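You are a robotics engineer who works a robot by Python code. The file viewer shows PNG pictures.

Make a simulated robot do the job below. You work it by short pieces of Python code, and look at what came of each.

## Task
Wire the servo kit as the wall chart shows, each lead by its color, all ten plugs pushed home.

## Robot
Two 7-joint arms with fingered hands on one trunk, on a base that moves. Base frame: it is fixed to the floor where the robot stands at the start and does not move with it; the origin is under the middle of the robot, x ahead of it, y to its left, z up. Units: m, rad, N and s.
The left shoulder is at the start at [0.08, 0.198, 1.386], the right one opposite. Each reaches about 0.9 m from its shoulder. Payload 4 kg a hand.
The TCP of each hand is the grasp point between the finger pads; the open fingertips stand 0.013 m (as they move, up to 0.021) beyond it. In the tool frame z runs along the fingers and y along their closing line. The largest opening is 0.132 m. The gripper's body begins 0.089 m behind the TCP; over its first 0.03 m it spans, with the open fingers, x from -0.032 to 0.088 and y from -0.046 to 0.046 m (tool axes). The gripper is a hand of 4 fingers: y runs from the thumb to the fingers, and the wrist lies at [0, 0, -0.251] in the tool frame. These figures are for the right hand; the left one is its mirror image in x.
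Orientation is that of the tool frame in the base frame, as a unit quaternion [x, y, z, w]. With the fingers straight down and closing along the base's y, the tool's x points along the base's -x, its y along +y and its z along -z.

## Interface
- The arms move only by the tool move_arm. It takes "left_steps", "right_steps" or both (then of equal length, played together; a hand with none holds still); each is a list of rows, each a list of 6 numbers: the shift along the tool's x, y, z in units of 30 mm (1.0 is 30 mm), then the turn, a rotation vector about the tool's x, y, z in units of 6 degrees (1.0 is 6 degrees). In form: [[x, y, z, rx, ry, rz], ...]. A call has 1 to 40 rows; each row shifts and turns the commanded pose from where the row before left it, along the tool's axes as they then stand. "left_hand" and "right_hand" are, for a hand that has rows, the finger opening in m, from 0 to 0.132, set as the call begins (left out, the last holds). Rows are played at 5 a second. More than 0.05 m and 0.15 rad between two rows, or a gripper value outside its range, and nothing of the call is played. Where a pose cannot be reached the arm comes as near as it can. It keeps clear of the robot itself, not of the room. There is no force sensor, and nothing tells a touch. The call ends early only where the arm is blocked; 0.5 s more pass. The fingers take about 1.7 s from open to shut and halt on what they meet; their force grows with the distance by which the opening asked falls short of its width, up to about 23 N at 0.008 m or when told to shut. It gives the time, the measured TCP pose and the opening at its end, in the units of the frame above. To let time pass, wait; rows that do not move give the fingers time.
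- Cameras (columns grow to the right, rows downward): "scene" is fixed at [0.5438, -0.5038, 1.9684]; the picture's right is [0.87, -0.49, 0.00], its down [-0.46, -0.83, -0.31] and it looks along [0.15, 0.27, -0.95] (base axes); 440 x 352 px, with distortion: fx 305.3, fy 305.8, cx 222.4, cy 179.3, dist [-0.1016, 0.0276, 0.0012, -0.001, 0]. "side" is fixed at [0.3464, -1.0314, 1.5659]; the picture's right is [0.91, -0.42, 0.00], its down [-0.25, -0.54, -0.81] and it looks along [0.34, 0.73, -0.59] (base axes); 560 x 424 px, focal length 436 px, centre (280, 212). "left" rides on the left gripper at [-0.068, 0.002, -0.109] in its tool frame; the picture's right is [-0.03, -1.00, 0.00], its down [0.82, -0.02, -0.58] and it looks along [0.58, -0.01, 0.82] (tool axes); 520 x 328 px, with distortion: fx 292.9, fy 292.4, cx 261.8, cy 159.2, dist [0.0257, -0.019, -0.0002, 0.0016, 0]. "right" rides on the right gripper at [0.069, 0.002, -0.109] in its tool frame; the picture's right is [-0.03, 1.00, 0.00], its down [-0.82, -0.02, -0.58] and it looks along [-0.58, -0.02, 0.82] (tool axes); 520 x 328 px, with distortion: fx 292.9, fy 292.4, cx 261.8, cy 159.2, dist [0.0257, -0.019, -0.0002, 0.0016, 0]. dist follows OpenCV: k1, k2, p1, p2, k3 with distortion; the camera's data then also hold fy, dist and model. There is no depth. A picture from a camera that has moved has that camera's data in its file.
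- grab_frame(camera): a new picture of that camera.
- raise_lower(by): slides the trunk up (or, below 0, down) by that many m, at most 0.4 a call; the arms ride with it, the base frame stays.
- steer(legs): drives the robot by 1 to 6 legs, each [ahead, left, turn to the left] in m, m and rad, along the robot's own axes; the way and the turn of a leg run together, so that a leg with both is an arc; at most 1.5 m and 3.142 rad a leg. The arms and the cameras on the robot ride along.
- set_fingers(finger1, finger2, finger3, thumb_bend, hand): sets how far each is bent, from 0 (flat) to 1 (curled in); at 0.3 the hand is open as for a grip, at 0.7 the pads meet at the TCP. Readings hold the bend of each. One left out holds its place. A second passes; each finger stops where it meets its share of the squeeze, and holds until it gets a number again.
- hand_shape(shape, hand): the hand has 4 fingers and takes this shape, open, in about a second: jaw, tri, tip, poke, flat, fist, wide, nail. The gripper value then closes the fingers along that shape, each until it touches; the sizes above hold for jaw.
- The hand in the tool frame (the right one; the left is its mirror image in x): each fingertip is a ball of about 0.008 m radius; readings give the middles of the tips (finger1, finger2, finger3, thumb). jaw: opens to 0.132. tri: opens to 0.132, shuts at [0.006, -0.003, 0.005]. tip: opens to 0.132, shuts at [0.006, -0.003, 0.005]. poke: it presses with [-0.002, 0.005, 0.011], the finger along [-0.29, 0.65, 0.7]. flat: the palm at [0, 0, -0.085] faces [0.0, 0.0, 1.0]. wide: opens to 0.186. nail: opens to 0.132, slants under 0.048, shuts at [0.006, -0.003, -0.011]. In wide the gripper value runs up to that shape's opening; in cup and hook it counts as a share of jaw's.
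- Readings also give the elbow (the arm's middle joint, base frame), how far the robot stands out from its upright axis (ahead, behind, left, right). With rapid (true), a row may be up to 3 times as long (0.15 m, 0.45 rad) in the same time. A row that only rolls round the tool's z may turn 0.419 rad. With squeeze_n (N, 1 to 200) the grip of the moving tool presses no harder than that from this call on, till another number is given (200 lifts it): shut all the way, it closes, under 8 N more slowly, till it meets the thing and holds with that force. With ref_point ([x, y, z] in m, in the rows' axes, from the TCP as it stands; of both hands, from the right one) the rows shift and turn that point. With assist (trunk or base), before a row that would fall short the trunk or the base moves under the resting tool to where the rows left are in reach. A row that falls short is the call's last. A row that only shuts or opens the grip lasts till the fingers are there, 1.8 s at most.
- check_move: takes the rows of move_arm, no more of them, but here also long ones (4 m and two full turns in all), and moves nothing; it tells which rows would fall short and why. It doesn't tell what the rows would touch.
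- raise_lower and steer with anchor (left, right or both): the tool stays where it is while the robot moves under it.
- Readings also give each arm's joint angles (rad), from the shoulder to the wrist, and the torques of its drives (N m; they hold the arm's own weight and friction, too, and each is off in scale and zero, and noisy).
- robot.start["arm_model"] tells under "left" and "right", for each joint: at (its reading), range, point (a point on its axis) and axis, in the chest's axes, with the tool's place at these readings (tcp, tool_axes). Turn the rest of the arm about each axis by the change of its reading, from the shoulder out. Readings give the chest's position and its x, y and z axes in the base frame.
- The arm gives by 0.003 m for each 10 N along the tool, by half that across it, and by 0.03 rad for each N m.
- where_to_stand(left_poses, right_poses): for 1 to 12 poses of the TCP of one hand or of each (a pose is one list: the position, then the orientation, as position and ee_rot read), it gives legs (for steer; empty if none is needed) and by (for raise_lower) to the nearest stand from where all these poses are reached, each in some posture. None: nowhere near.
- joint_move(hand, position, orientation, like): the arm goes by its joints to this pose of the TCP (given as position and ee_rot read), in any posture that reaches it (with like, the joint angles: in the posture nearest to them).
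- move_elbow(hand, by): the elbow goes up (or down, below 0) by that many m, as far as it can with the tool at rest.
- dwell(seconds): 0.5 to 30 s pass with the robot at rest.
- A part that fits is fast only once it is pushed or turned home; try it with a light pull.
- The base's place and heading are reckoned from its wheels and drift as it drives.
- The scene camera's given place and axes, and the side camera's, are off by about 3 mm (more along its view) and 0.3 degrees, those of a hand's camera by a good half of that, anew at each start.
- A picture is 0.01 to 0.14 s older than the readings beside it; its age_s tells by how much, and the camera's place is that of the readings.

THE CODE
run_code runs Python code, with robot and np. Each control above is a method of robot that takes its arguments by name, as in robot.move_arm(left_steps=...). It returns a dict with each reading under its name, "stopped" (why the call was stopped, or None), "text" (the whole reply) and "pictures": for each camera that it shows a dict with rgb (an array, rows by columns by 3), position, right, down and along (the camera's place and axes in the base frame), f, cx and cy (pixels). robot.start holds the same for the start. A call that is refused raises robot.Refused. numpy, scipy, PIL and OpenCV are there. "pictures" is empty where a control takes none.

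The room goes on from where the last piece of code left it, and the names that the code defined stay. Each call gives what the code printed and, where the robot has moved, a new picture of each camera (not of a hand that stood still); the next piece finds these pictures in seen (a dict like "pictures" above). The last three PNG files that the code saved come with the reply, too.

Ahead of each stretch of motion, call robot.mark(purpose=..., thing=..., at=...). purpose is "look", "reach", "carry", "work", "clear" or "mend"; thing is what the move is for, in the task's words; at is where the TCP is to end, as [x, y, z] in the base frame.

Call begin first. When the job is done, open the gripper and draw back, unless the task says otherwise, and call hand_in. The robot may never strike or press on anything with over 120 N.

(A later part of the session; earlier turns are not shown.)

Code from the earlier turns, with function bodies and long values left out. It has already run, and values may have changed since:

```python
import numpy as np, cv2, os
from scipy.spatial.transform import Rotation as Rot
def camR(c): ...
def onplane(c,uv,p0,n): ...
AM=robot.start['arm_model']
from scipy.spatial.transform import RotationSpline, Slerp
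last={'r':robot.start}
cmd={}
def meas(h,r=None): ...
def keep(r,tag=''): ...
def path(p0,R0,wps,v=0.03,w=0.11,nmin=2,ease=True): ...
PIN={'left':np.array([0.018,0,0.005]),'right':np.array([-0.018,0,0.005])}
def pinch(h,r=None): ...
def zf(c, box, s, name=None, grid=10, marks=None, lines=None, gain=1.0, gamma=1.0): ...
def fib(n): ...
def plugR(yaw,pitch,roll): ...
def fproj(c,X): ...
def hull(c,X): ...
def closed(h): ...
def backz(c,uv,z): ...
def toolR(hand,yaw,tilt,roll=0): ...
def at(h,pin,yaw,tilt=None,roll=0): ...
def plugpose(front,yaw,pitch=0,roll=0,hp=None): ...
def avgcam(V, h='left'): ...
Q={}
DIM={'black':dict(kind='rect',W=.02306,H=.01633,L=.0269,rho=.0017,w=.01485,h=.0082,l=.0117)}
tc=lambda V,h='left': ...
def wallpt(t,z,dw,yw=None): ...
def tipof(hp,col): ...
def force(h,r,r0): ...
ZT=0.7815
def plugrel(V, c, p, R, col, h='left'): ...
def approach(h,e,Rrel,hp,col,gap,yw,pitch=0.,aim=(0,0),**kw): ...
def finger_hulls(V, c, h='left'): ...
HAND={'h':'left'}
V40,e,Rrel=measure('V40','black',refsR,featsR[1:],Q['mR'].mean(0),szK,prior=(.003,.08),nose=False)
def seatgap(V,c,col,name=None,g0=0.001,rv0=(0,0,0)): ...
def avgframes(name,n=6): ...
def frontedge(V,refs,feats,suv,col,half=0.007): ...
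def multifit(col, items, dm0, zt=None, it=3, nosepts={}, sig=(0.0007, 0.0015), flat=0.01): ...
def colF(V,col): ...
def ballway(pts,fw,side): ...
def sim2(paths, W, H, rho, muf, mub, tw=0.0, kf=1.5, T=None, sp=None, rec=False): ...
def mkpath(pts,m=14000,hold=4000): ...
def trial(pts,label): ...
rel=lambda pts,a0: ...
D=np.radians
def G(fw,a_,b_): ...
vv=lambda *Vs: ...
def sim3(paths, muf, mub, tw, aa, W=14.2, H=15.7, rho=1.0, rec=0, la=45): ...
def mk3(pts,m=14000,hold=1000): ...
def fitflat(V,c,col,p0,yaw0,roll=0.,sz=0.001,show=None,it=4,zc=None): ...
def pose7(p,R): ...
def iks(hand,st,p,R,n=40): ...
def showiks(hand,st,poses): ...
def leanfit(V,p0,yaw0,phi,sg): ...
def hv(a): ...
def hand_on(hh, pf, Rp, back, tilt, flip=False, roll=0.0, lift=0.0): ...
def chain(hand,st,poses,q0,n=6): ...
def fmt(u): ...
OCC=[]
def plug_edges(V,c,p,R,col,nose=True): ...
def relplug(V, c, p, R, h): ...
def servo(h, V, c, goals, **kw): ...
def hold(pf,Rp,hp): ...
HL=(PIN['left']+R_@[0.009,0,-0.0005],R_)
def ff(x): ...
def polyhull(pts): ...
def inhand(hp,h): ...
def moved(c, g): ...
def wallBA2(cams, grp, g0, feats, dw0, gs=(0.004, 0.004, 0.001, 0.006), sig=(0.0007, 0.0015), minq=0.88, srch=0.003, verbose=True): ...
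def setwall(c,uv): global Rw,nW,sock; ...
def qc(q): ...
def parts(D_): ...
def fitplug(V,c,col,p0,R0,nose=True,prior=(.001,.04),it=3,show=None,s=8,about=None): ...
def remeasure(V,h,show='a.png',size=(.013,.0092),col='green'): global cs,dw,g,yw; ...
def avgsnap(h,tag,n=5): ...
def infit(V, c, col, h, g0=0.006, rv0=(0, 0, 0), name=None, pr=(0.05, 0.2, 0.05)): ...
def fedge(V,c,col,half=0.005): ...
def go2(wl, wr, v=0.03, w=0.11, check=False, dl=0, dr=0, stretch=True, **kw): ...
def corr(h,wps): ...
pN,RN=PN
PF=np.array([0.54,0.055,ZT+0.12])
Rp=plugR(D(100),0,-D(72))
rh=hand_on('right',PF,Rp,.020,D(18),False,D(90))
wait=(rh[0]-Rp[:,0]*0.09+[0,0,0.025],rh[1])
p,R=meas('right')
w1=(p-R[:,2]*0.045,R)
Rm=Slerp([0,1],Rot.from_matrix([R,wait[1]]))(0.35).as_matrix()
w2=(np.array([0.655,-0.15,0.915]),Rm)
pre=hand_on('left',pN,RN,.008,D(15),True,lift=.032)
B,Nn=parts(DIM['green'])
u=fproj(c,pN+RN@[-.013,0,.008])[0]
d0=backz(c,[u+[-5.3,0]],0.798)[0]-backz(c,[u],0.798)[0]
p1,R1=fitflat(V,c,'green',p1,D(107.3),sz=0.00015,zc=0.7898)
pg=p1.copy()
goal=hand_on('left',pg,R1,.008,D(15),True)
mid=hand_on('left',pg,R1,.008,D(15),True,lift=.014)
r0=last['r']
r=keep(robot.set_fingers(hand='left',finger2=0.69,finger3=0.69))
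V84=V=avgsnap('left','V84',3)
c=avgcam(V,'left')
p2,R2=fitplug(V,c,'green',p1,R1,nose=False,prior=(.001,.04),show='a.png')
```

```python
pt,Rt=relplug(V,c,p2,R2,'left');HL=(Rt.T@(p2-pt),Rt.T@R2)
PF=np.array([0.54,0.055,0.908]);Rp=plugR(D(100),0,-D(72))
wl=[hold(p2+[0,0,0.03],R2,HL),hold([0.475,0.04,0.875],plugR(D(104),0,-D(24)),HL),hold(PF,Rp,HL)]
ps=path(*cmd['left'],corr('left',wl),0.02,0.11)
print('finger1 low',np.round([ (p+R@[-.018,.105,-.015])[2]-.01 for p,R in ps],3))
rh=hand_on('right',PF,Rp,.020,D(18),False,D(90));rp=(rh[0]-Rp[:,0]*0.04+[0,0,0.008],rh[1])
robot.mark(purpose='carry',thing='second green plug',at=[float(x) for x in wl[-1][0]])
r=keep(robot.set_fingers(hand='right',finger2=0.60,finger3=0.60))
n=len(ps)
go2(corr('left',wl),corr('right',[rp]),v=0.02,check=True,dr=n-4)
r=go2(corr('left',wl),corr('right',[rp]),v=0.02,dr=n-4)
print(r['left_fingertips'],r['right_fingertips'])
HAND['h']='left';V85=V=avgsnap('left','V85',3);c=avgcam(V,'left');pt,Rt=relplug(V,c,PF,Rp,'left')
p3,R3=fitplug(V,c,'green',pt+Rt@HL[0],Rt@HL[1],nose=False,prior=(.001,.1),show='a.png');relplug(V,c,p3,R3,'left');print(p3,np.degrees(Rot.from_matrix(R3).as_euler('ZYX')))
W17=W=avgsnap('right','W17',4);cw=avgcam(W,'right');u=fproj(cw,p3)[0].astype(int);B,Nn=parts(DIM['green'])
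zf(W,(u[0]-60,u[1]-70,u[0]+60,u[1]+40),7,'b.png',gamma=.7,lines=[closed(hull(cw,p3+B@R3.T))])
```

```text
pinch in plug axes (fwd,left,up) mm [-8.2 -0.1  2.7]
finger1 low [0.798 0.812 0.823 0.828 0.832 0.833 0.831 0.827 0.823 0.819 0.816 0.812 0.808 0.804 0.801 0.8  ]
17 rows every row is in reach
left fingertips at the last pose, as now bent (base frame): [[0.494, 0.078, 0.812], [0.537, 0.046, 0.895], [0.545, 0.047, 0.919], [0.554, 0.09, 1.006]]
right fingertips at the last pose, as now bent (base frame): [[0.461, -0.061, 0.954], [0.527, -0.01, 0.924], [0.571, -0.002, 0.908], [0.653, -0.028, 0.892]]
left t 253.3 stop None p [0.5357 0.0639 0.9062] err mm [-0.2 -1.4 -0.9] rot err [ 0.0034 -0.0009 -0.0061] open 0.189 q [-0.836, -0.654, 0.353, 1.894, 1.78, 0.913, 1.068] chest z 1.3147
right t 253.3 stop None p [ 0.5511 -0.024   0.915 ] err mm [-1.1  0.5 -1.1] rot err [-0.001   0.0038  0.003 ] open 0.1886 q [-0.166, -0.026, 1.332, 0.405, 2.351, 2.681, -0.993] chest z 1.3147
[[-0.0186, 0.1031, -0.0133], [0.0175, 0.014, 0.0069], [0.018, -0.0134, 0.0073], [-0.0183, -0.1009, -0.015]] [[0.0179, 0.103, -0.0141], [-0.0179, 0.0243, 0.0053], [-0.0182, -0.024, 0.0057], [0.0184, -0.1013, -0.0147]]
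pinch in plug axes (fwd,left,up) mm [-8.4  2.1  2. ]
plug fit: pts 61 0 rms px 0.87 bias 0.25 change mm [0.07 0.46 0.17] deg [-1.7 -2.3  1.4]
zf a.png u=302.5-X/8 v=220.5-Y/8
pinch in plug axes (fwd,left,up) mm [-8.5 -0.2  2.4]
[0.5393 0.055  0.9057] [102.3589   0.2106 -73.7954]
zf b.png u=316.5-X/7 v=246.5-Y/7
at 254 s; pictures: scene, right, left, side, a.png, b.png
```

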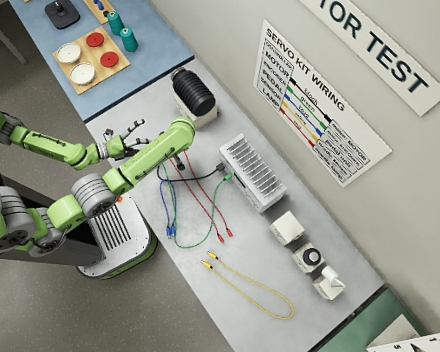

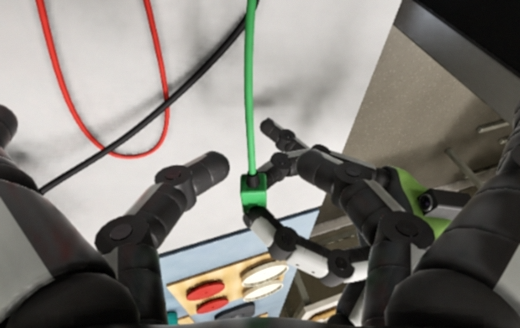

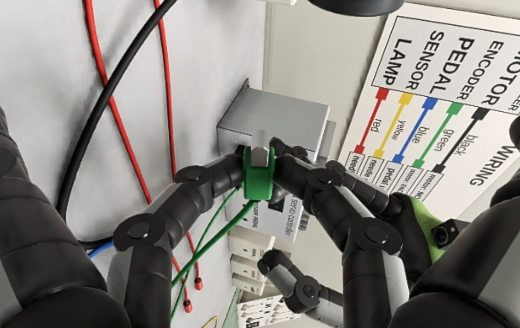

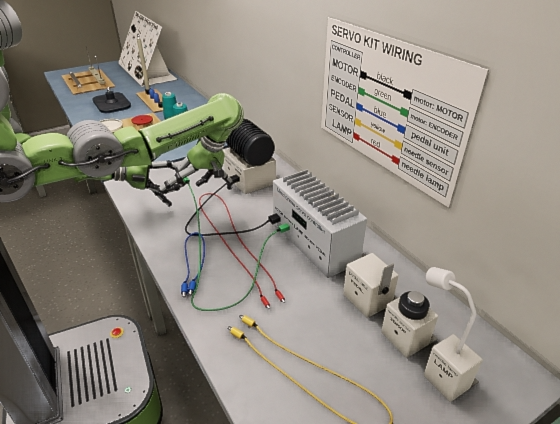

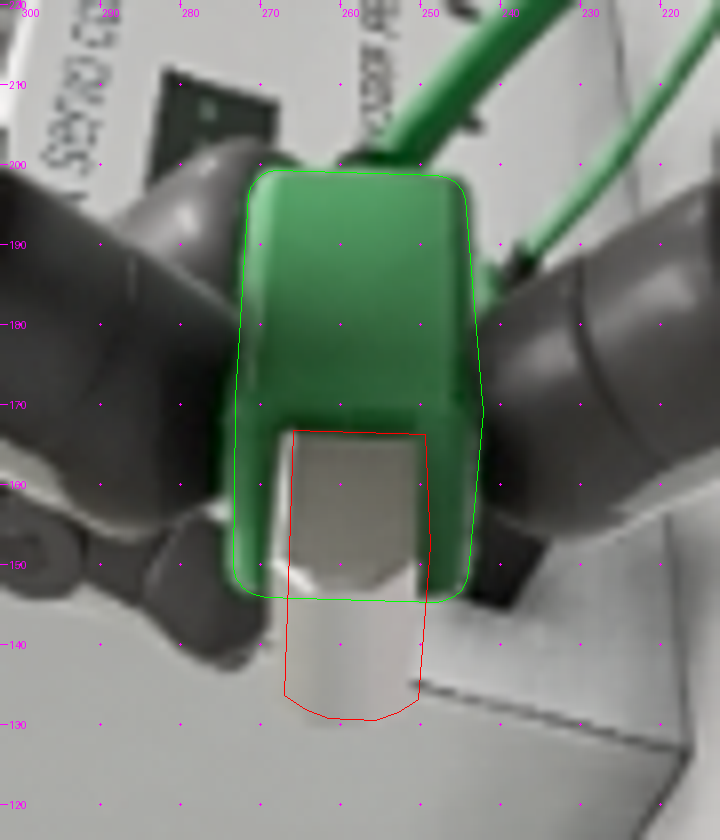

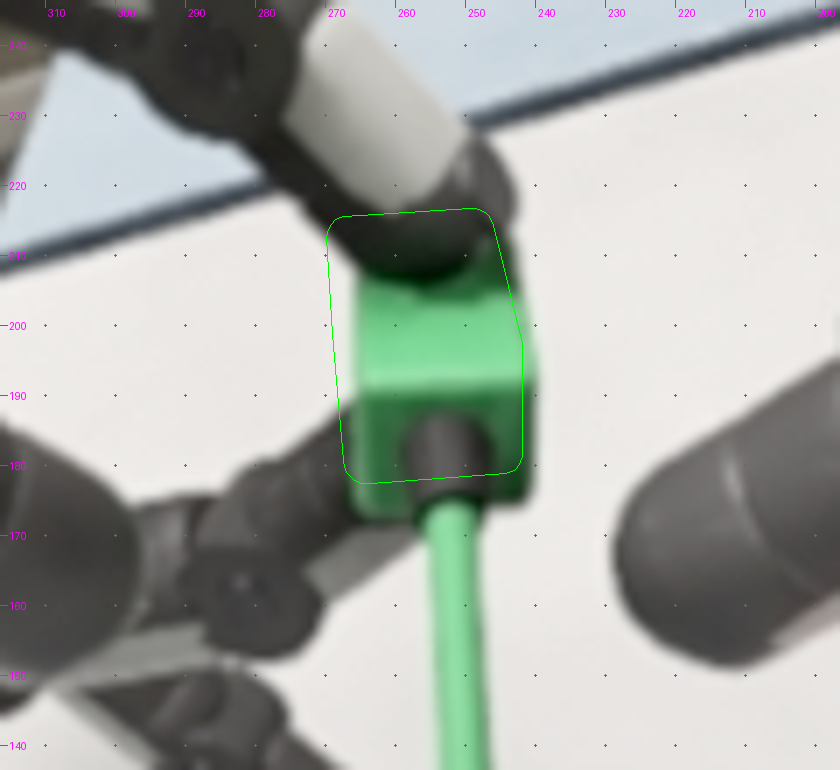

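```python
p3=pt+Rt@HL[0];R3=Rt@HL[1]
Rr=camR(cw).T@camR(tc(W,'right'));pr=cw['position']-Rr@tc(W,'right')['position']
tipsR=pr+np.array(W['r']['right_fingertips'])@Rr.T;tipsL=pt+np.array(V['r']['left_fingertips'])@Rt.T
sph=fib(200)*0.008
zf(V,(180,110,360,328),4,'a.png',gamma=.6,lines=[closed(hull(c,t+sph)) for t in tipsR[1:]])
zf(W,(190,100,370,290),5,'b.png',gamma=.6,lines=[closed(hull(cw,t+sph)) for t in tipsL[:3]]+[(closed(hull(cw,t+sph)),(255,0,0)) for t in tipsR[1:3]])
```

```text
zf a.png u=359.5-X/4 v=327.5-Y/4
zf b.png u=369.5-X/5 v=289.5-Y/5
at 254 s; pictures: a.png, b.png
```

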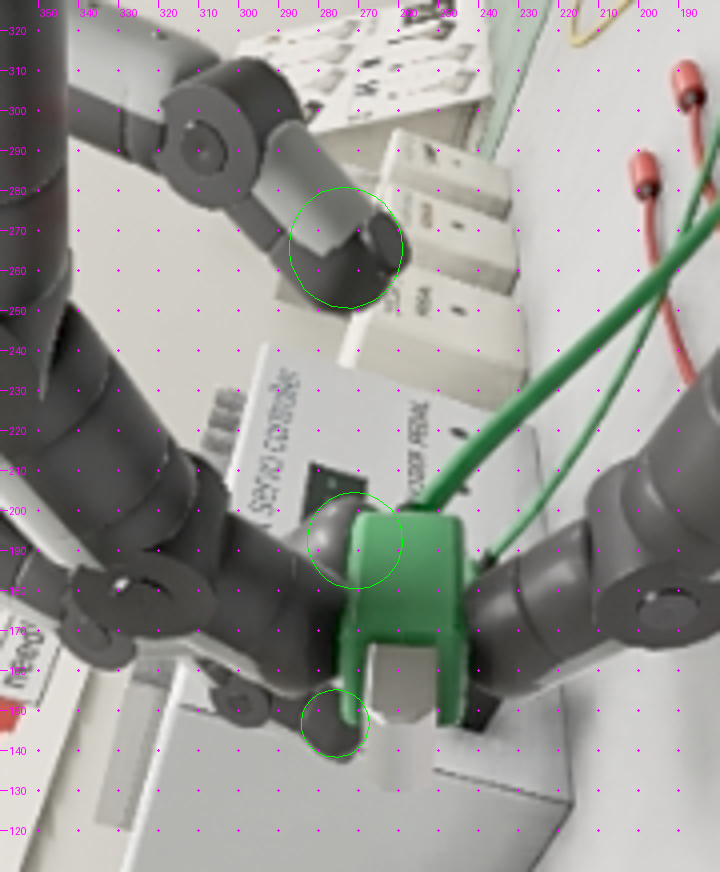

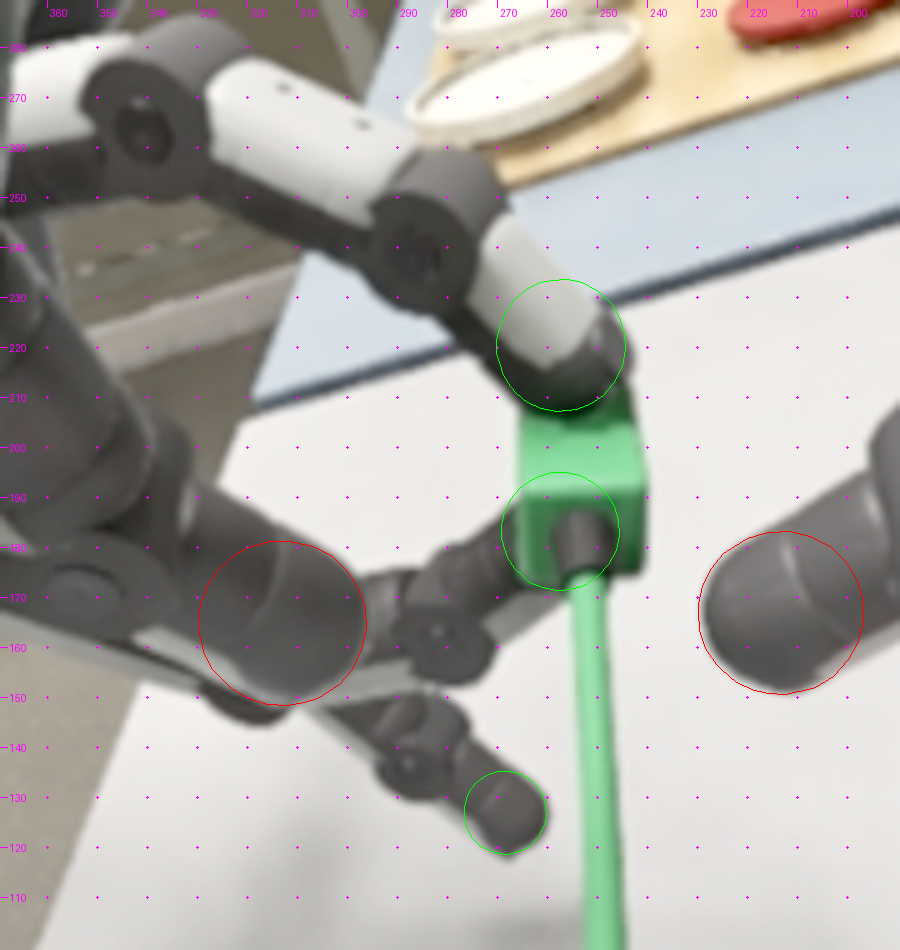

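```python
HAND['h']='right';OCC.clear()
OCC.append(polyhull([(243,222),(246,212),(252,207),(262,205),(268,208),(290,235),(260,245)]))
p4,R4=fitplug(W,cw,'green',p3+R3@[-.002,0,0],R3,nose=False,prior=(.002,.03),it=4)
print(np.round(1e3*R3.T@(p4-p3),1),np.degrees(Rot.from_matrix(R4).as_euler('ZYX')),np.degrees(Rot.from_matrix(R3).as_euler('ZYX')))
u=fproj(cw,p3)[0].astype(int)
zf(W,(u[0]-35,u[1]-50,u[0]+35,u[1]+25),11,'b.png',gamma=.7,lines=[closed(hull(cw,p3+B@R3.T)),(closed(hull(cw,p4+B@R4.T)),(255,0,0))])
u=fproj(c,p3)[0].astype(int)
zf(V,(u[0]-35,u[1]-35,u[0]+35,u[1]+50),10,'a.png',gamma=.7,lines=[closed(hull(c,p3+B@R3.T)),(closed(hull(c,p4+B@R4.T)),(255,0,0))])
```

```text
plug fit: pts 78 0 rms px 0.27 bias 0.00 change mm [ 1.08 -0.48 -1.41] deg [0.7 0.3 0.2]
[-2.7  1.1 -1.5] [ 99.519   -0.2023 -71.4196] [ 99.7849  -0.4634 -72.0927]
zf b.png u=290.5-X/11 v=231.5-Y/11
zf a.png u=292.5-X/10 v=205.5-Y/10
at 254 s; pictures: b.png, a.png
```

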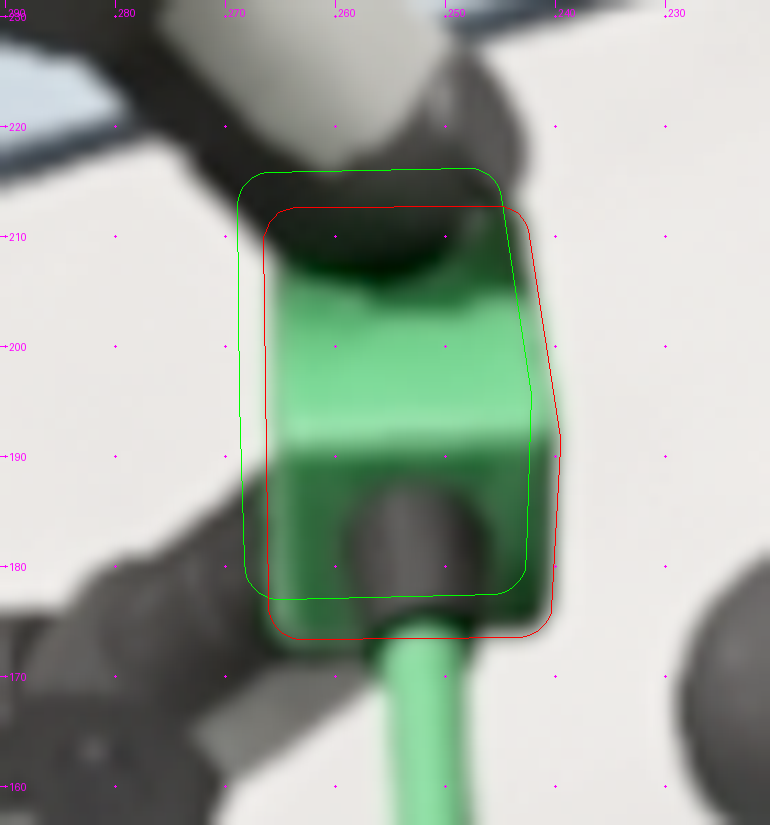

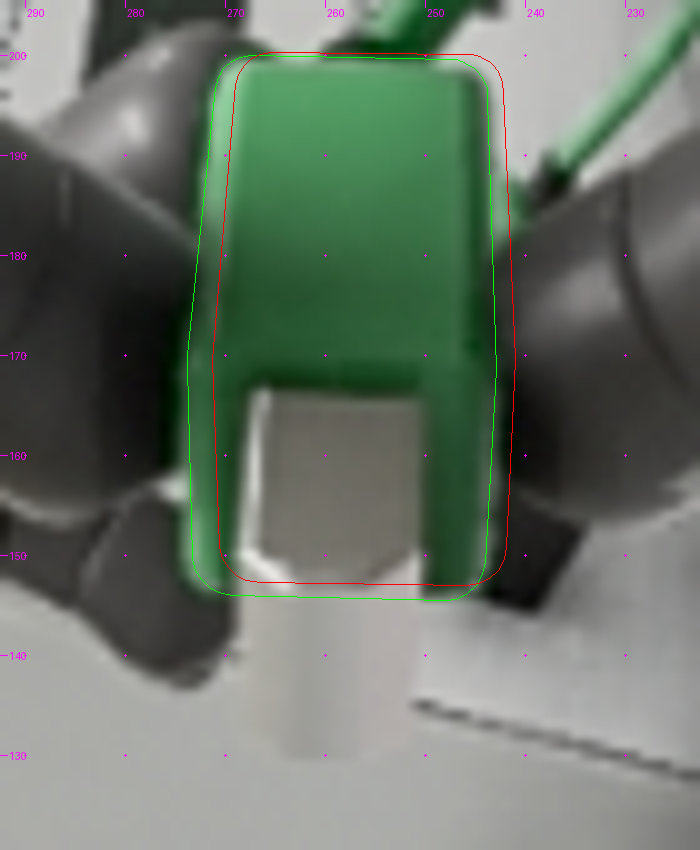

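```python
p5=p3+R3@[-.003,.0008,-.0015];R5=R4
goal=hand_on('right',p5+R5@[0,.0005,0],R5,.018,D(18),False,D(90));mid=(goal[0]-R5[:,0]*0.018,goal[1])
robot.mark(purpose='reach',thing='second green plug, handed over from the left hand',at=[float(x) for x in goal[0]])
r=servo('right',W,cw,[mid,goal],v=0.012)
W18=W=avgsnap('right','W18',4);cw=avgcam(W,'right')
V86=V=avgsnap('left','V86',3);c=avgcam(V,'left')
relplug(W,cw,p5,R5,'right')
Rr=camR(cw).T@camR(tc(W,'right'));pr=cw['position']-Rr@tc(W,'right')['position'];tipsR=pr+np.array(W['r']['right_fingertips'])@Rr.T
u=fproj(cw,p5)[0].astype(int)
zf(W,(u[0]-55,u[1]-70,u[0]+55,u[1]+35),7,'b.png',gamma=.7,lines=[closed(hull(cw,p5+B@R5.T))])
u=fproj(c,p5)[0].astype(int)
zf(V,(u[0]-55,u[1]-45,u[0]+75,u[1]+90),6,'a.png',gamma=.7,lines=[closed(hull(c,p3+B@R3.T))]+[(closed(hull(c,t+sph)),(255,0,0)) for t in tipsR[1:3]])
```

```text
right t 255.2 stop None p [0.5469 0.0166 0.9038] err mm [-1.   1.7  0.1] rot err [-0.0012 -0.0015  0.0064] open 0.1886 q [-0.248, 0.003, 1.21, 0.506, 2.424, 2.628, -0.852] chest z 1.3138
pinch in plug axes (fwd,left,up) mm [-17.2   0.5   0.6]
zf b.png u=316.5-X/7 v=220.5-Y/7
zf a.png u=329.5-X/6 v=249.5-Y/6
at 255 s; pictures: scene, right, side, b.png, a.png
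```

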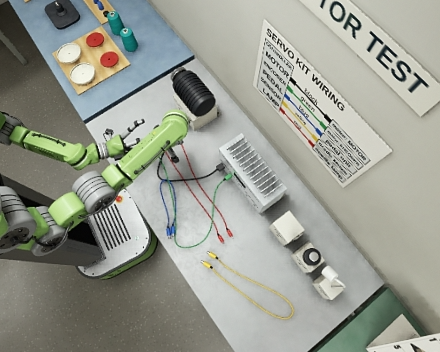

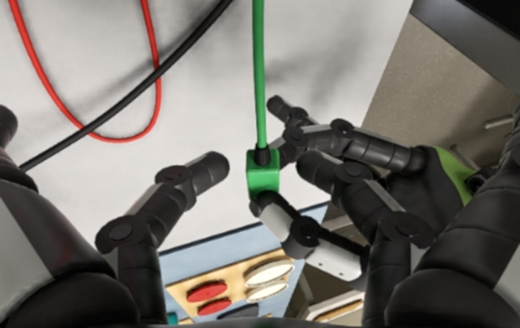

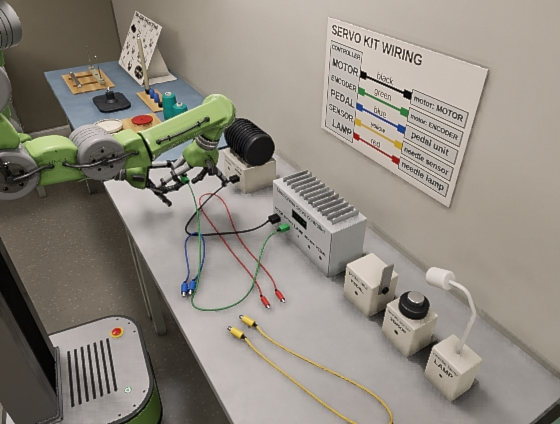

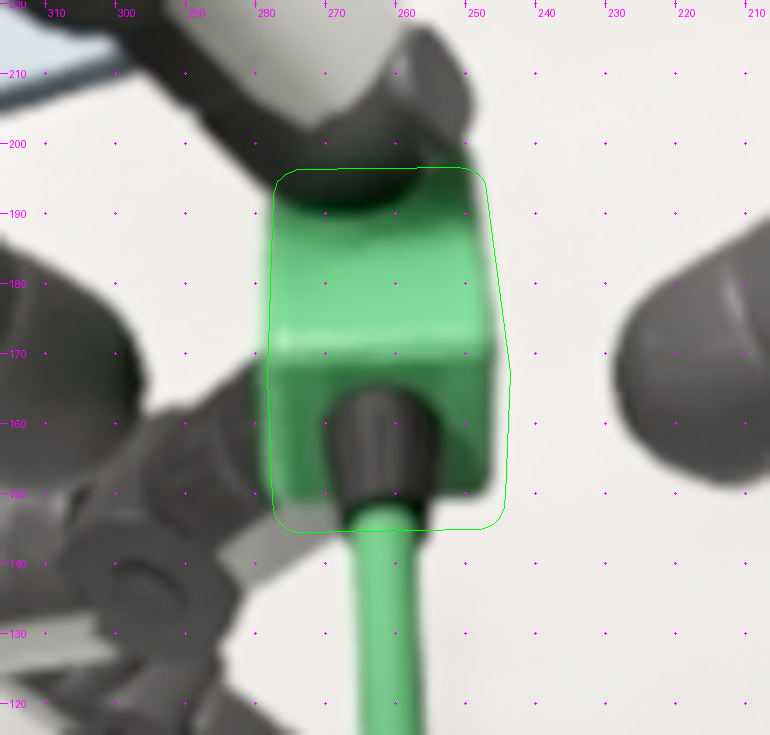

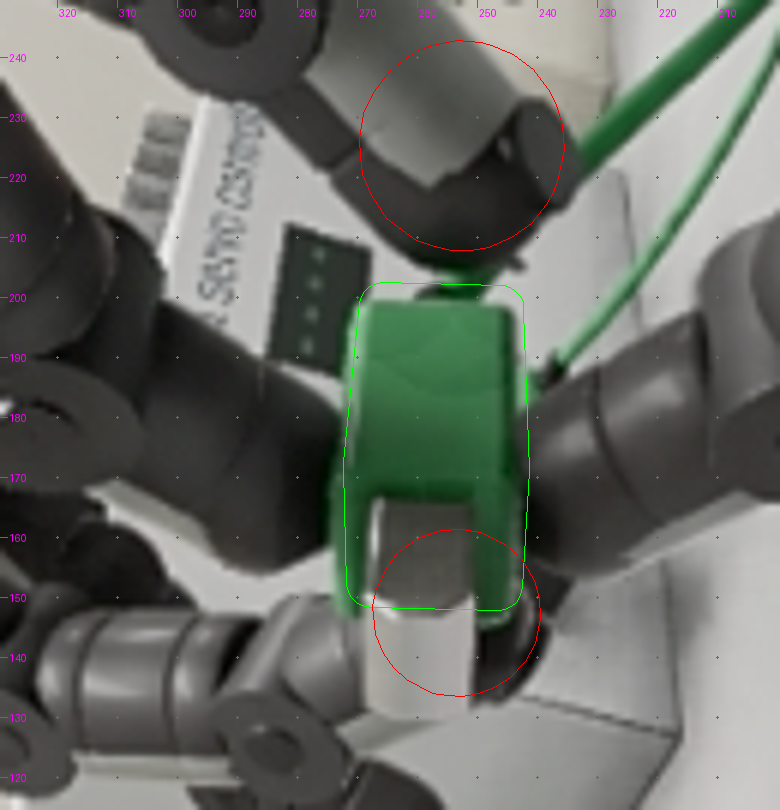

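```python
HAND['h']='right';OCC.clear()
OCC.append(polyhull([(248,208),(250,198),(258,192),(268,189),(279,192),(300,215),(260,220)]))
p6,R6=fitplug(W,cw,'green',p5+R5@[.002,0,.001],R5,nose=False,prior=(.002,.03),it=4)
relplug(W,cw,p6,R6,'right')
d=(p6+R6@[-.02,0,0])-cw['position'];d/=np.linalg.norm(d);print('ray in plug',R6.T@d)
for s_ in(-.002,0,.002): relplug(W,cw,p6+s_*d,R6,'right')
print(np.degrees(Rot.from_matrix(R6).as_euler('ZYX')))
u=fproj(cw,p6)[0].astype(int)
zf(W,(u[0]-40,u[1]-60,u[0]+40,u[1]+25),9,'b.png',gamma=.7,lines=[closed(hull(cw,p6+B@R6.T))])
Rr=camR(cw).T@camR(tc(W,'right'));print(np.degrees(Rot.from_matrix(toolR('right',0,0)@Rr.T@R6@plugR(0,0,D(90))).as_euler('ZYX')))
```

```text
plug fit: pts 98 0 rms px 0.22 bias -0.05 change mm [0.44 0.55 0.31] deg [ 0.6 -0.   0.4]
pinch in plug axes (fwd,left,up) mm [-19.7   1.   -0. ]
ray in plug [ 0.8209  0.5706 -0.0221]
pinch in plug axes (fwd,left,up) mm [-18.1   2.1  -0.1]
pinch in plug axes (fwd,left,up) mm [-19.7   1.   -0. ]
pinch in plug axes (fwd,left,up) mm [-21.3  -0.1   0. ]
[ 99.6932   0.1979 -70.7776]
zf b.png u=302.5-X/9 v=212.5-Y/9
[-0.0081 18.1729  0.8456]
at 255 s; pictures: b.png
```

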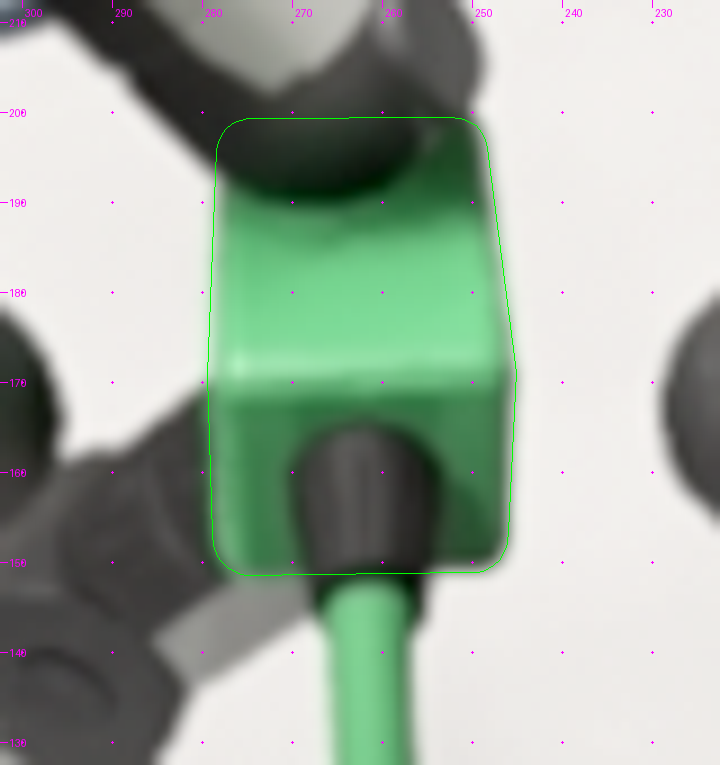

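```python
r=keep(robot.set_fingers(hand='right',finger2=0.688,finger3=0.688));print(r['right_bend'],r['right_fingertips'][1:3])
wd=r['right_fingertips'][1][1]-r['right_fingertips'][2][1];print('tip span',wd)
if 0.027<wd<0.032:
    r=keep(robot.set_fingers(hand='left',finger2=0.61,finger3=0.61));print(r['left_bend'],r['right_fingertips'][1:3])
W19=W=avgsnap('right','W19',4);cw=avgcam(W,'right')
u=fproj(cw,p6)[0].astype(int)
zf(W,(u[0]-50,u[1]-65,u[0]+50,u[1]+40),7,'b.png',gamma=.7,lines=[closed(hull(cw,p6+B@R6.T))])
```

```text
[0.01, 0.66, 0.66, 0.0] [[-0.0175, 0.0145, 0.0065], [-0.0173, -0.0143, 0.0053]]
tip span 0.0288
[0.0, 0.61, 0.61, 0.0] [[-0.0181, 0.0136, 0.0062], [-0.0185, -0.0129, 0.0055]]
zf b.png u=312.5-X/7 v=227.5-Y/7
at 257 s; pictures: scene, side, b.png
```

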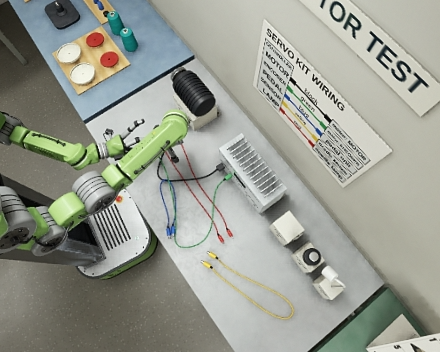

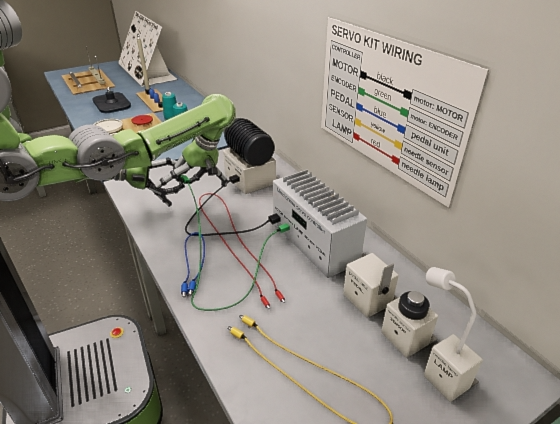

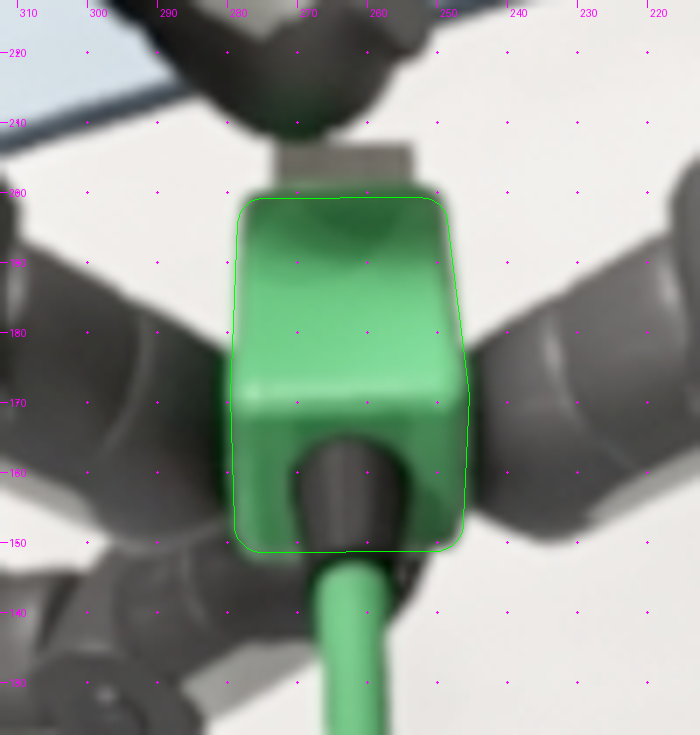

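```python
V87=V=avgsnap('left','V87',4);c=avgcam(V,'left')
DIM['green']=DIM['gflat'];B,Nn=parts(DIM['green']);R6f=R6@plugR(0,0,D(90))
HAND['h']='right';OCC.clear();OCC.append(polyhull([(255,222),(262,210),(270,207),(280,210),(295,228)]))
p7,R7=fitplug(W,cw,'green',p6,R6f,nose=True,prior=(.002,.06),it=4,show='b.png');relplug(W,cw,p7,R7,'right');print(np.degrees(Rot.from_matrix(R7).as_euler('ZYX')))
Rr=camR(cw).T@camR(tc(W,'right'));pr=cw['position']-Rr@tc(W,'right')['position'];tipsR=pr+np.array(W['r']['right_fingertips'])@Rr.T
u=fproj(c,p7)[0].astype(int)
zf(V,(u[0]-45,u[1]-35,u[0]+45,u[1]+70),9,'a.png',gamma=.6,lines=[closed(hull(c,p7+B@R7.T)),closed(hull(c,p7+Nn@R7.T))]+[(closed(hull(c,t+sph)),(255,0,0)) for t in tipsR[1:3]])
```

```text
plug fit: pts 80 26 rms px 0.34 bias -0.06 change mm [ 0.1  -0.06  0.14] deg [-1.7 -4.  -0.7]
zf b.png u=307.5-X/8 v=236.5-Y/8
pinch in plug axes (fwd,left,up) mm [-19.9  -0.1  -0.8]
[97.7722 -3.3795 17.5893]
zf a.png u=302.5-X/9 v=226.5-Y/9
at 257 s; pictures: b.png, a.png
```

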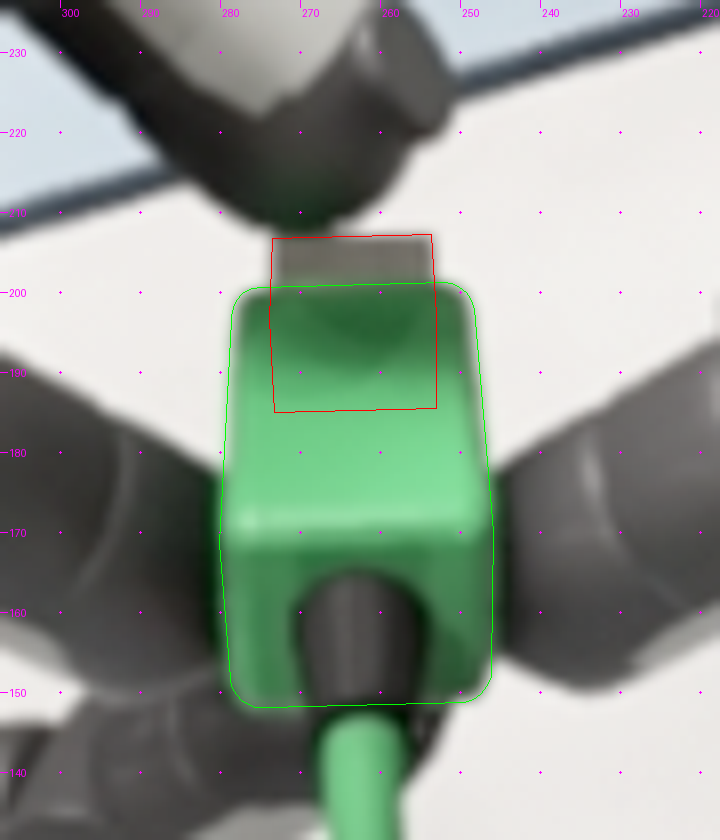

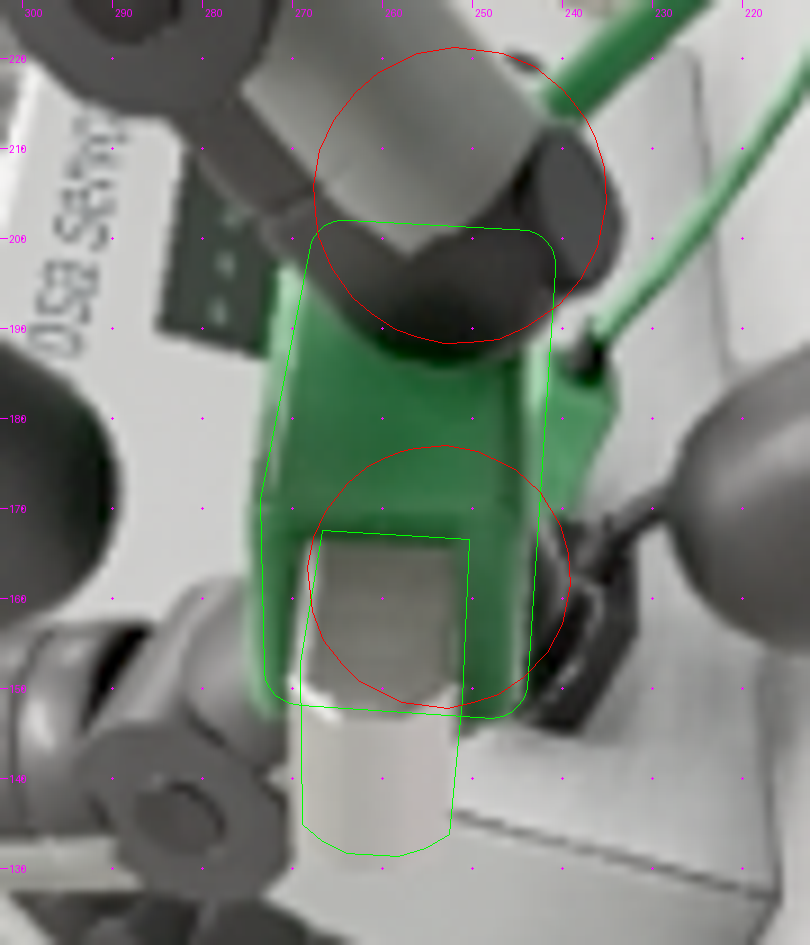

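```python
d=(p7+R7@[-.02,0,0])-cw['position'];d/=np.linalg.norm(d)
R7b=R7@plugR(0,D(0.6),0);p7b=p7-0.0006*d
HP=(Rr.T@(p7b-pr),Rr.T@R7b);inhand(HP,'right')
mL=wallpt(0.094,0.8236,0.7373);print(mL)
c40=avgcam(V40,'left');mL=onplane(c40,qc(Q['mL40']),hv(0.12)*0.7373,hv(0.12));print(mL)
mLr=mL+[0.0014,0.002,0];nW=hv(0.12)
p,R=meas('left');wl=[(p-R[:,2]*0.055,R),at('left',[0.435,0.15,0.965],D(-85),D(15),D(30)),at('left',[0.40,0.22,0.97],D(-95),D(15))]
print(np.degrees(Rot.from_matrix(R.T@wl[1][1]).magnitude()),np.degrees(Rot.from_matrix(wl[1][1].T@wl[2][1]).magnitude()))
front=mLr-nW*(0.012+0.026)+[0,0,0.004]
wr=[hold(p7b+R7b@[-.003,-.02,0.003],R7b,HP),plugpose([0.60,0.10,0.895],D(65),0,D(6)),plugpose([0.655,0.163,0.853],D(22),0,0),plugpose(front,0.12)]
go2(corr('left',wl),corr('right',wr),v=0.025,dr=3,check=True)
```

```text
pinch in plug [-19.4  -0.1  -1.4] plug ypr in hand [-0.7 14.8 -1. ]
[0.7211 0.1801 0.8236]
[0.7209 0.1801 0.823 ]
42.54713681221074 31.586448302718843
21 rows left hand would fall short: row 16, 18, 19, 20, 21 (row 16: the arm would meet the robot's body; short by 0.011 m and 0.087 rad; no clear posture reaches the last pose from here; it does with the base 0.0 m ahead and 0.1 to the left; it does with the tool turned by [0.332, -0.384, 0.105] rad about the base axes; with assist the robot looks for a place from which the rows are in reach)
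left fingertips at the last pose, as now bent (base frame): [[0.3, 0.269, 0.979], [0.377, 0.222, 0.97], [0.422, 0.218, 0.97], [0.504, 0.251, 0.98]]
right fingertips at the last pose, as now bent (base frame): [[0.614, 0.271, 0.834], [0.665, 0.187, 0.824], [0.668, 0.161, 0.823], [0.639, 0.069, 0.832]]
at 257 s; pictures: scene, side
```

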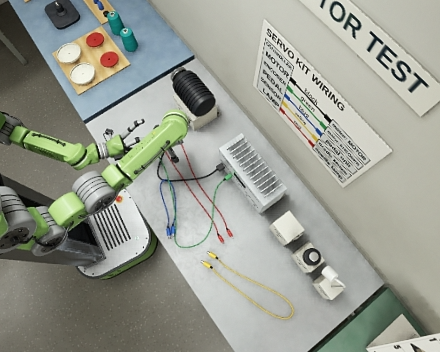

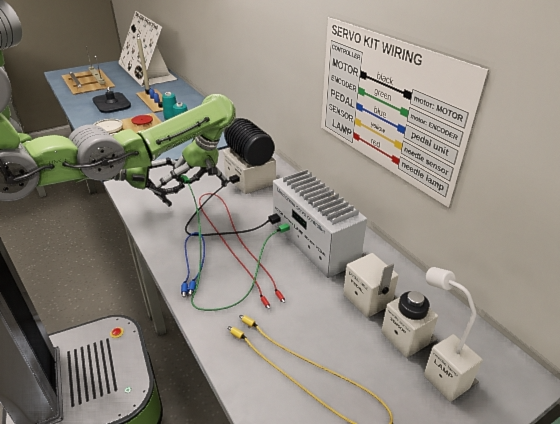

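```python
for fin in [at('left',[0.43,0.25,0.92],D(-95),D(15)),at('left',[0.42,0.22,0.93],D(-90),D(15),D(15)),at('left',[0.42,0.2,0.92],D(-95),D(15)),at('left',[0.42,0.2,0.94],D(-90),D(15),D(25))]:
    wl=[(p-R[:,2]*0.055,R),fin]
    go2(corr('left',wl),corr('right',wr),v=0.025,dr=3,check=True)
    print('finger1 low',np.round([ (p_+R_@[-.018,.105,-.015])[2]-.01 for p_,R_ in path(p,R,wl,0.025,0.11)],3))
```

```text
21 rows left hand would fall short: row 18, 19, 20, 21 (row 18: the arm would meet the robot's body; short by 0.008 m and 0.035 rad; the last pose is in reach with the trunk moved by 0.05 m; with assist the robot looks for a place from which the rows are in reach)
left fingertips at the last pose, as now bent (base frame): [[0.33, 0.299, 0.929], [0.407, 0.252, 0.921], [0.453, 0.248, 0.921], [0.534, 0.281, 0.93]]
right fingertips at the last pose, as now bent (base frame): [[0.614, 0.271, 0.834], [0.665, 0.187, 0.824], [0.668, 0.161, 0.823], [0.639, 0.069, 0.832]]
finger1 low [0.802 0.809 0.815 0.819 0.825 0.832 0.84  0.848 0.858 0.867 0.877 0.888 0.898 0.909 0.916 0.92 ]
21 rows left hand would fall short: row 17, 18, 19, 20, 21 (row 17: the arm would meet the robot's body; short by 0.008 m and 0.035 rad; another posture of the arm reaches the last pose; with assist the robot looks for a place from which the rows are in reach)
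left fingertips at the last pose, as now bent (base frame): [[0.318, 0.26, 0.912], [0.397, 0.22, 0.924], [0.442, 0.22, 0.936], [0.515, 0.26, 0.966]]
right fingertips at the last pose, as now bent (base frame): [[0.614, 0.271, 0.834], [0.665, 0.187, 0.824], [0.668, 0.161, 0.823], [0.639, 0.069, 0.832]]
finger1 low [0.802 0.808 0.814 0.82  0.827 0.835 0.843 0.852 0.861 0.871 0.881 0.891 0.899 0.902]
21 rows left hand would fall short: row 19, 20, 21 (row 19: the arm would meet the robot's body; short by 0.012 m and 0.07 rad; the last pose is in reach with the trunk moved by 0.05 m; with assist the robot looks for a place from which the rows are in reach)
left fingertips at the last pose, as now bent (base frame): [[0.32, 0.249, 0.929], [0.396, 0.202, 0.92], [0.442, 0.198, 0.92], [0.523, 0.231, 0.93]]
right fingertips at the last pose, as now bent (base frame): [[0.614, 0.271, 0.834], [0.665, 0.187, 0.824], [0.668, 0.161, 0.823], [0.639, 0.069, 0.832]]
finger1 low [0.802 0.809 0.815 0.819 0.825 0.832 0.84  0.848 0.858 0.867 0.877 0.888 0.898 0.909 0.916 0.92 ]
21 rows left hand would fall short: row 18, 19, 20, 21 (row 18: the arm would meet the robot's body; short by 0.01 m and 0.035 rad; another posture of the arm reaches the last pose; with assist the robot looks for a place from which the rows are in reach)
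left fingertips at the last pose, as now bent (base frame): [[0.323, 0.24, 0.905], [0.399, 0.2, 0.931], [0.441, 0.2, 0.95], [0.507, 0.24, 0.992]]
right fingertips at the last pose, as now bent (base frame): [[0.614, 0.271, 0.834], [0.665, 0.187, 0.824], [0.668, 0.161, 0.823], [0.639, 0.069, 0.832]]
finger1 low [0.802 0.808 0.814 0.822 0.831 0.841 0.851 0.862 0.873 0.883 0.891 0.895]
at 257 s; pictures: scene, side
```

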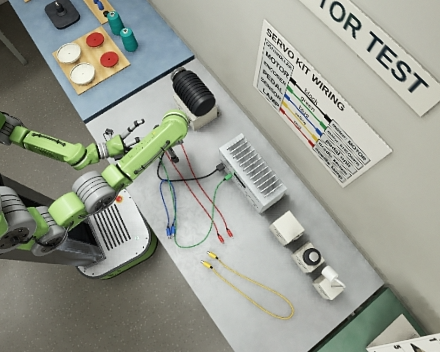

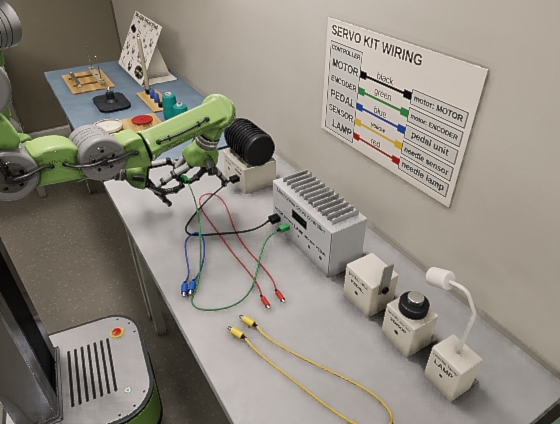

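```python
r=last['r'];st=(*r['chest position'][:2],r['robot x, y, heading'][2],r['chest position'][2])
for fin in [at('left',[0.48,0.25,0.93],D(-85),D(15),D(50)),at('left',[0.46,0.27,0.93],D(-80),D(15),D(35)),at('left',[0.46,0.30,0.92],D(-70),D(15),D(15)),at('left',[0.45,0.32,0.92],D(-90),D(15),D(0))]:
    wl=[(p-R[:,2]*0.055,R),fin]
    go2(corr('left',wl),corr('right',wr),v=0.025,dr=3,check=True)
    o_=chain('left',st,[meas('left')]+wl,r['left_joint angles']);q,e,m,s,P_=o_[-1];print(np.round(q,2),'e %.3f m %.2f s %.3f'%(e,m,s),np.round(P_[3]+[st[0],st[1],st[3]],2))
print(r['left_elbow'],r['left_joint angles'],AM['left']['range'])
```

```text
21 rows left hand would fall short: row 16, 17, 18, 19, 20, 21 (row 16: joint 4, 5 at its end (1 is at the shoulder); short by 0.018 m and 0.035 rad; the last pose is in reach with the trunk moved by -0.15 m; with assist the robot looks for a place from which the rows are in reach)
left fingertips at the last pose, as now bent (base frame): [[0.404, 0.283, 0.858], [0.465, 0.249, 0.913], [0.495, 0.252, 0.949], [0.534, 0.295, 1.015]]
right fingertips at the last pose, as now bent (base frame): [[0.614, 0.271, 0.834], [0.665, 0.187, 0.824], [0.668, 0.161, 0.823], [0.639, 0.069, 0.832]]
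[ 0.71 -0.65  0.1   2.54  2.86  1.69 -1.16] e 0.182 m 0.00 s 0.063 [0.05 0.13 1.02]
21 rows left hand would fall short: row 16, 17, 18, 19, 20, 21 (row 16: joint 4, 5 at its end (1 is at the shoulder); short by 0.016 m and 0.035 rad; the last pose is in reach with the trunk moved by -0.05 m; with assist the robot looks for a place from which the rows are in reach)
left fingertips at the last pose, as now bent (base frame): [[0.365, 0.294, 0.879], [0.441, 0.267, 0.917], [0.478, 0.274, 0.944], [0.529, 0.324, 0.996]]
right fingertips at the last pose, as now bent (base frame): [[0.614, 0.271, 0.834], [0.665, 0.187, 0.824], [0.668, 0.161, 0.823], [0.639, 0.069, 0.832]]
[ 0.62 -0.6   0.29  2.42  2.86  2.02 -1.04] e 0.039 m 0.00 s 0.073 [0.08 0.17 1.  ]
21 rows left hand would fall short: row 16, 17, 18, 19, 20, 21 (row 16: the arm would meet the robot's body; short by 0.009 m and 0.035 rad; another posture of the arm reaches the last pose; with assist the robot looks for a place from which the rows are in reach)
left fingertips at the last pose, as now bent (base frame): [[0.351, 0.302, 0.902], [0.439, 0.292, 0.914], [0.481, 0.308, 0.926], [0.536, 0.37, 0.955]]
right fingertips at the last pose, as now bent (base frame): [[0.614, 0.271, 0.834], [0.665, 0.187, 0.824], [0.668, 0.161, 0.823], [0.639, 0.069, 0.832]]
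[ 0.56 -0.64  0.8   1.98  2.49  2.5  -1.08] e 0.000 m 0.37 s 0.070 [0.14 0.21 1.02]
21 rows left hand would fall short: row 19, 20, 21 (row 19: the arm would meet the robot's body; short by 0.006 m and 0.017 rad; the last pose is in reach with the trunk moved by 0.05 m; with assist the robot looks for a place from which the rows are in reach)
left fingertips at the last pose, as now bent (base frame): [[0.346, 0.36, 0.929], [0.426, 0.32, 0.92], [0.472, 0.32, 0.92], [0.55, 0.36, 0.93]]
right fingertips at the last pose, as now bent (base frame): [[0.614, 0.271, 0.834], [0.665, 0.187, 0.824], [0.668, 0.161, 0.823], [0.639, 0.069, 0.832]]
[ 0.56 -0.76  1.55  1.11  2.21  2.73 -1.64] e 0.000 m 0.11 s 0.079 [0.19 0.25 1.1 ]
[0.0913, 0.3178, 1.0114] [-0.834, -0.656, 0.353, 1.895, 1.782, 0.913, 1.066] [[-1.8675, 1.8675], [-1.15192, 2.16421], [-0.45379, 1.65806], [0.03491, 2.56563], [-2.86234, 2.86234], [-2.86234, 2.86234], [-3.00197, 3.00197]]
at 257 s; pictures: scene, side
```

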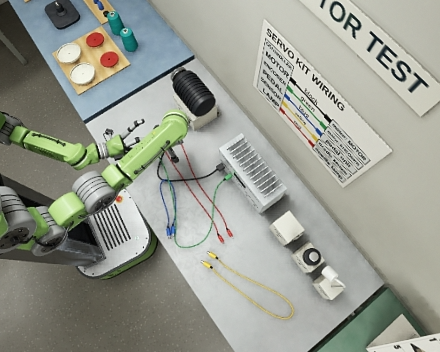

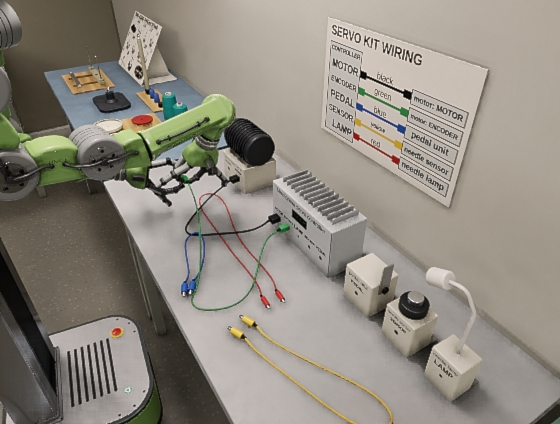

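```python
for fin in [at('left',[0.41,0.17,0.885],D(-90),D(15)),at('left',[0.40,0.18,0.87],D(-95),D(15)),at('left',[0.41,0.16,0.90],D(-95),D(15)),at('left',[0.40,0.15,0.90],D(-100),D(15))]:
    wl=[(p-R[:,2]*0.055,R),fin]
    go2(corr('left',wl),corr('right',wr),v=0.025,dr=3,check=True)
    o_=chain('left',st,[meas('left')]+wl,r['left_joint angles']);q,e,m,s,P_=o_[-1];print(np.round(q,2),'e %.3f m %.2f s %.3f'%(e,m,s),np.round(P_[3]+[st[0],st[1],st[3]],2),np.round(P_[5]+[st[0],st[1],st[3]],2))
```

```text
21 rows every row is in reach
left fingertips at the last pose, as now bent (base frame): [[0.307, 0.21, 0.894], [0.387, 0.17, 0.885], [0.433, 0.17, 0.885], [0.511, 0.21, 0.895]]
right fingertips at the last pose, as now bent (base frame): [[0.614, 0.271, 0.834], [0.665, 0.187, 0.824], [0.668, 0.161, 0.823], [0.639, 0.069, 0.832]]
[ 0.1  -0.84  1.05  1.75  2.36  2.6  -1.05] e 0.000 m 0.26 s 0.070 [0.11 0.23 1.04] [0.41 0.25 1.13]
21 rows left hand would fall short: row 20 (row 20: the arm would meet the robot's body; short by 0.004 m and 0.017 rad; another posture of the arm reaches the last pose; with assist the robot looks for a place from which the rows are in reach)
left fingertips at the last pose, as now bent (base frame): [[0.3, 0.229, 0.879], [0.377, 0.182, 0.87], [0.422, 0.178, 0.87], [0.504, 0.211, 0.88]]
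right fingertips at the last pose, as now bent (base frame): [[0.614, 0.271, 0.834], [0.665, 0.187, 0.824], [0.668, 0.161, 0.823], [0.639, 0.069, 0.832]]
[ 0.14 -0.83  1.    1.75  2.36  2.59 -1.18] e 0.000 m 0.27 s 0.070 [0.11 0.22 1.04] [0.41 0.26 1.11]
21 rows every row is in reach
left fingertips at the last pose, as now bent (base frame): [[0.31, 0.209, 0.909], [0.386, 0.162, 0.9], [0.432, 0.158, 0.9], [0.513, 0.191, 0.91]]
right fingertips at the last pose, as now bent (base frame): [[0.614, 0.271, 0.834], [0.665, 0.187, 0.824], [0.668, 0.161, 0.823], [0.639, 0.069, 0.832]]
[ 0.05 -0.9   1.19  1.67  2.33  2.64 -1.12] e 0.000 m 0.23 s 0.071 [0.12 0.23 1.06] [0.42 0.24 1.14]
21 rows every row is in reach
left fingertips at the last pose, as now bent (base frame): [[0.305, 0.207, 0.909], [0.377, 0.154, 0.9], [0.422, 0.146, 0.9], [0.506, 0.172, 0.91]]
right fingertips at the last pose, as now bent (base frame): [[0.614, 0.271, 0.834], [0.665, 0.187, 0.824], [0.668, 0.161, 0.823], [0.639, 0.069, 0.832]]
[ 0.01 -0.92  1.2   1.67  2.32  2.65 -1.17] e 0.000 m 0.21 s 0.070 [0.12 0.23 1.06] [0.41 0.23 1.14]
at 257 s; pictures: scene, side
```

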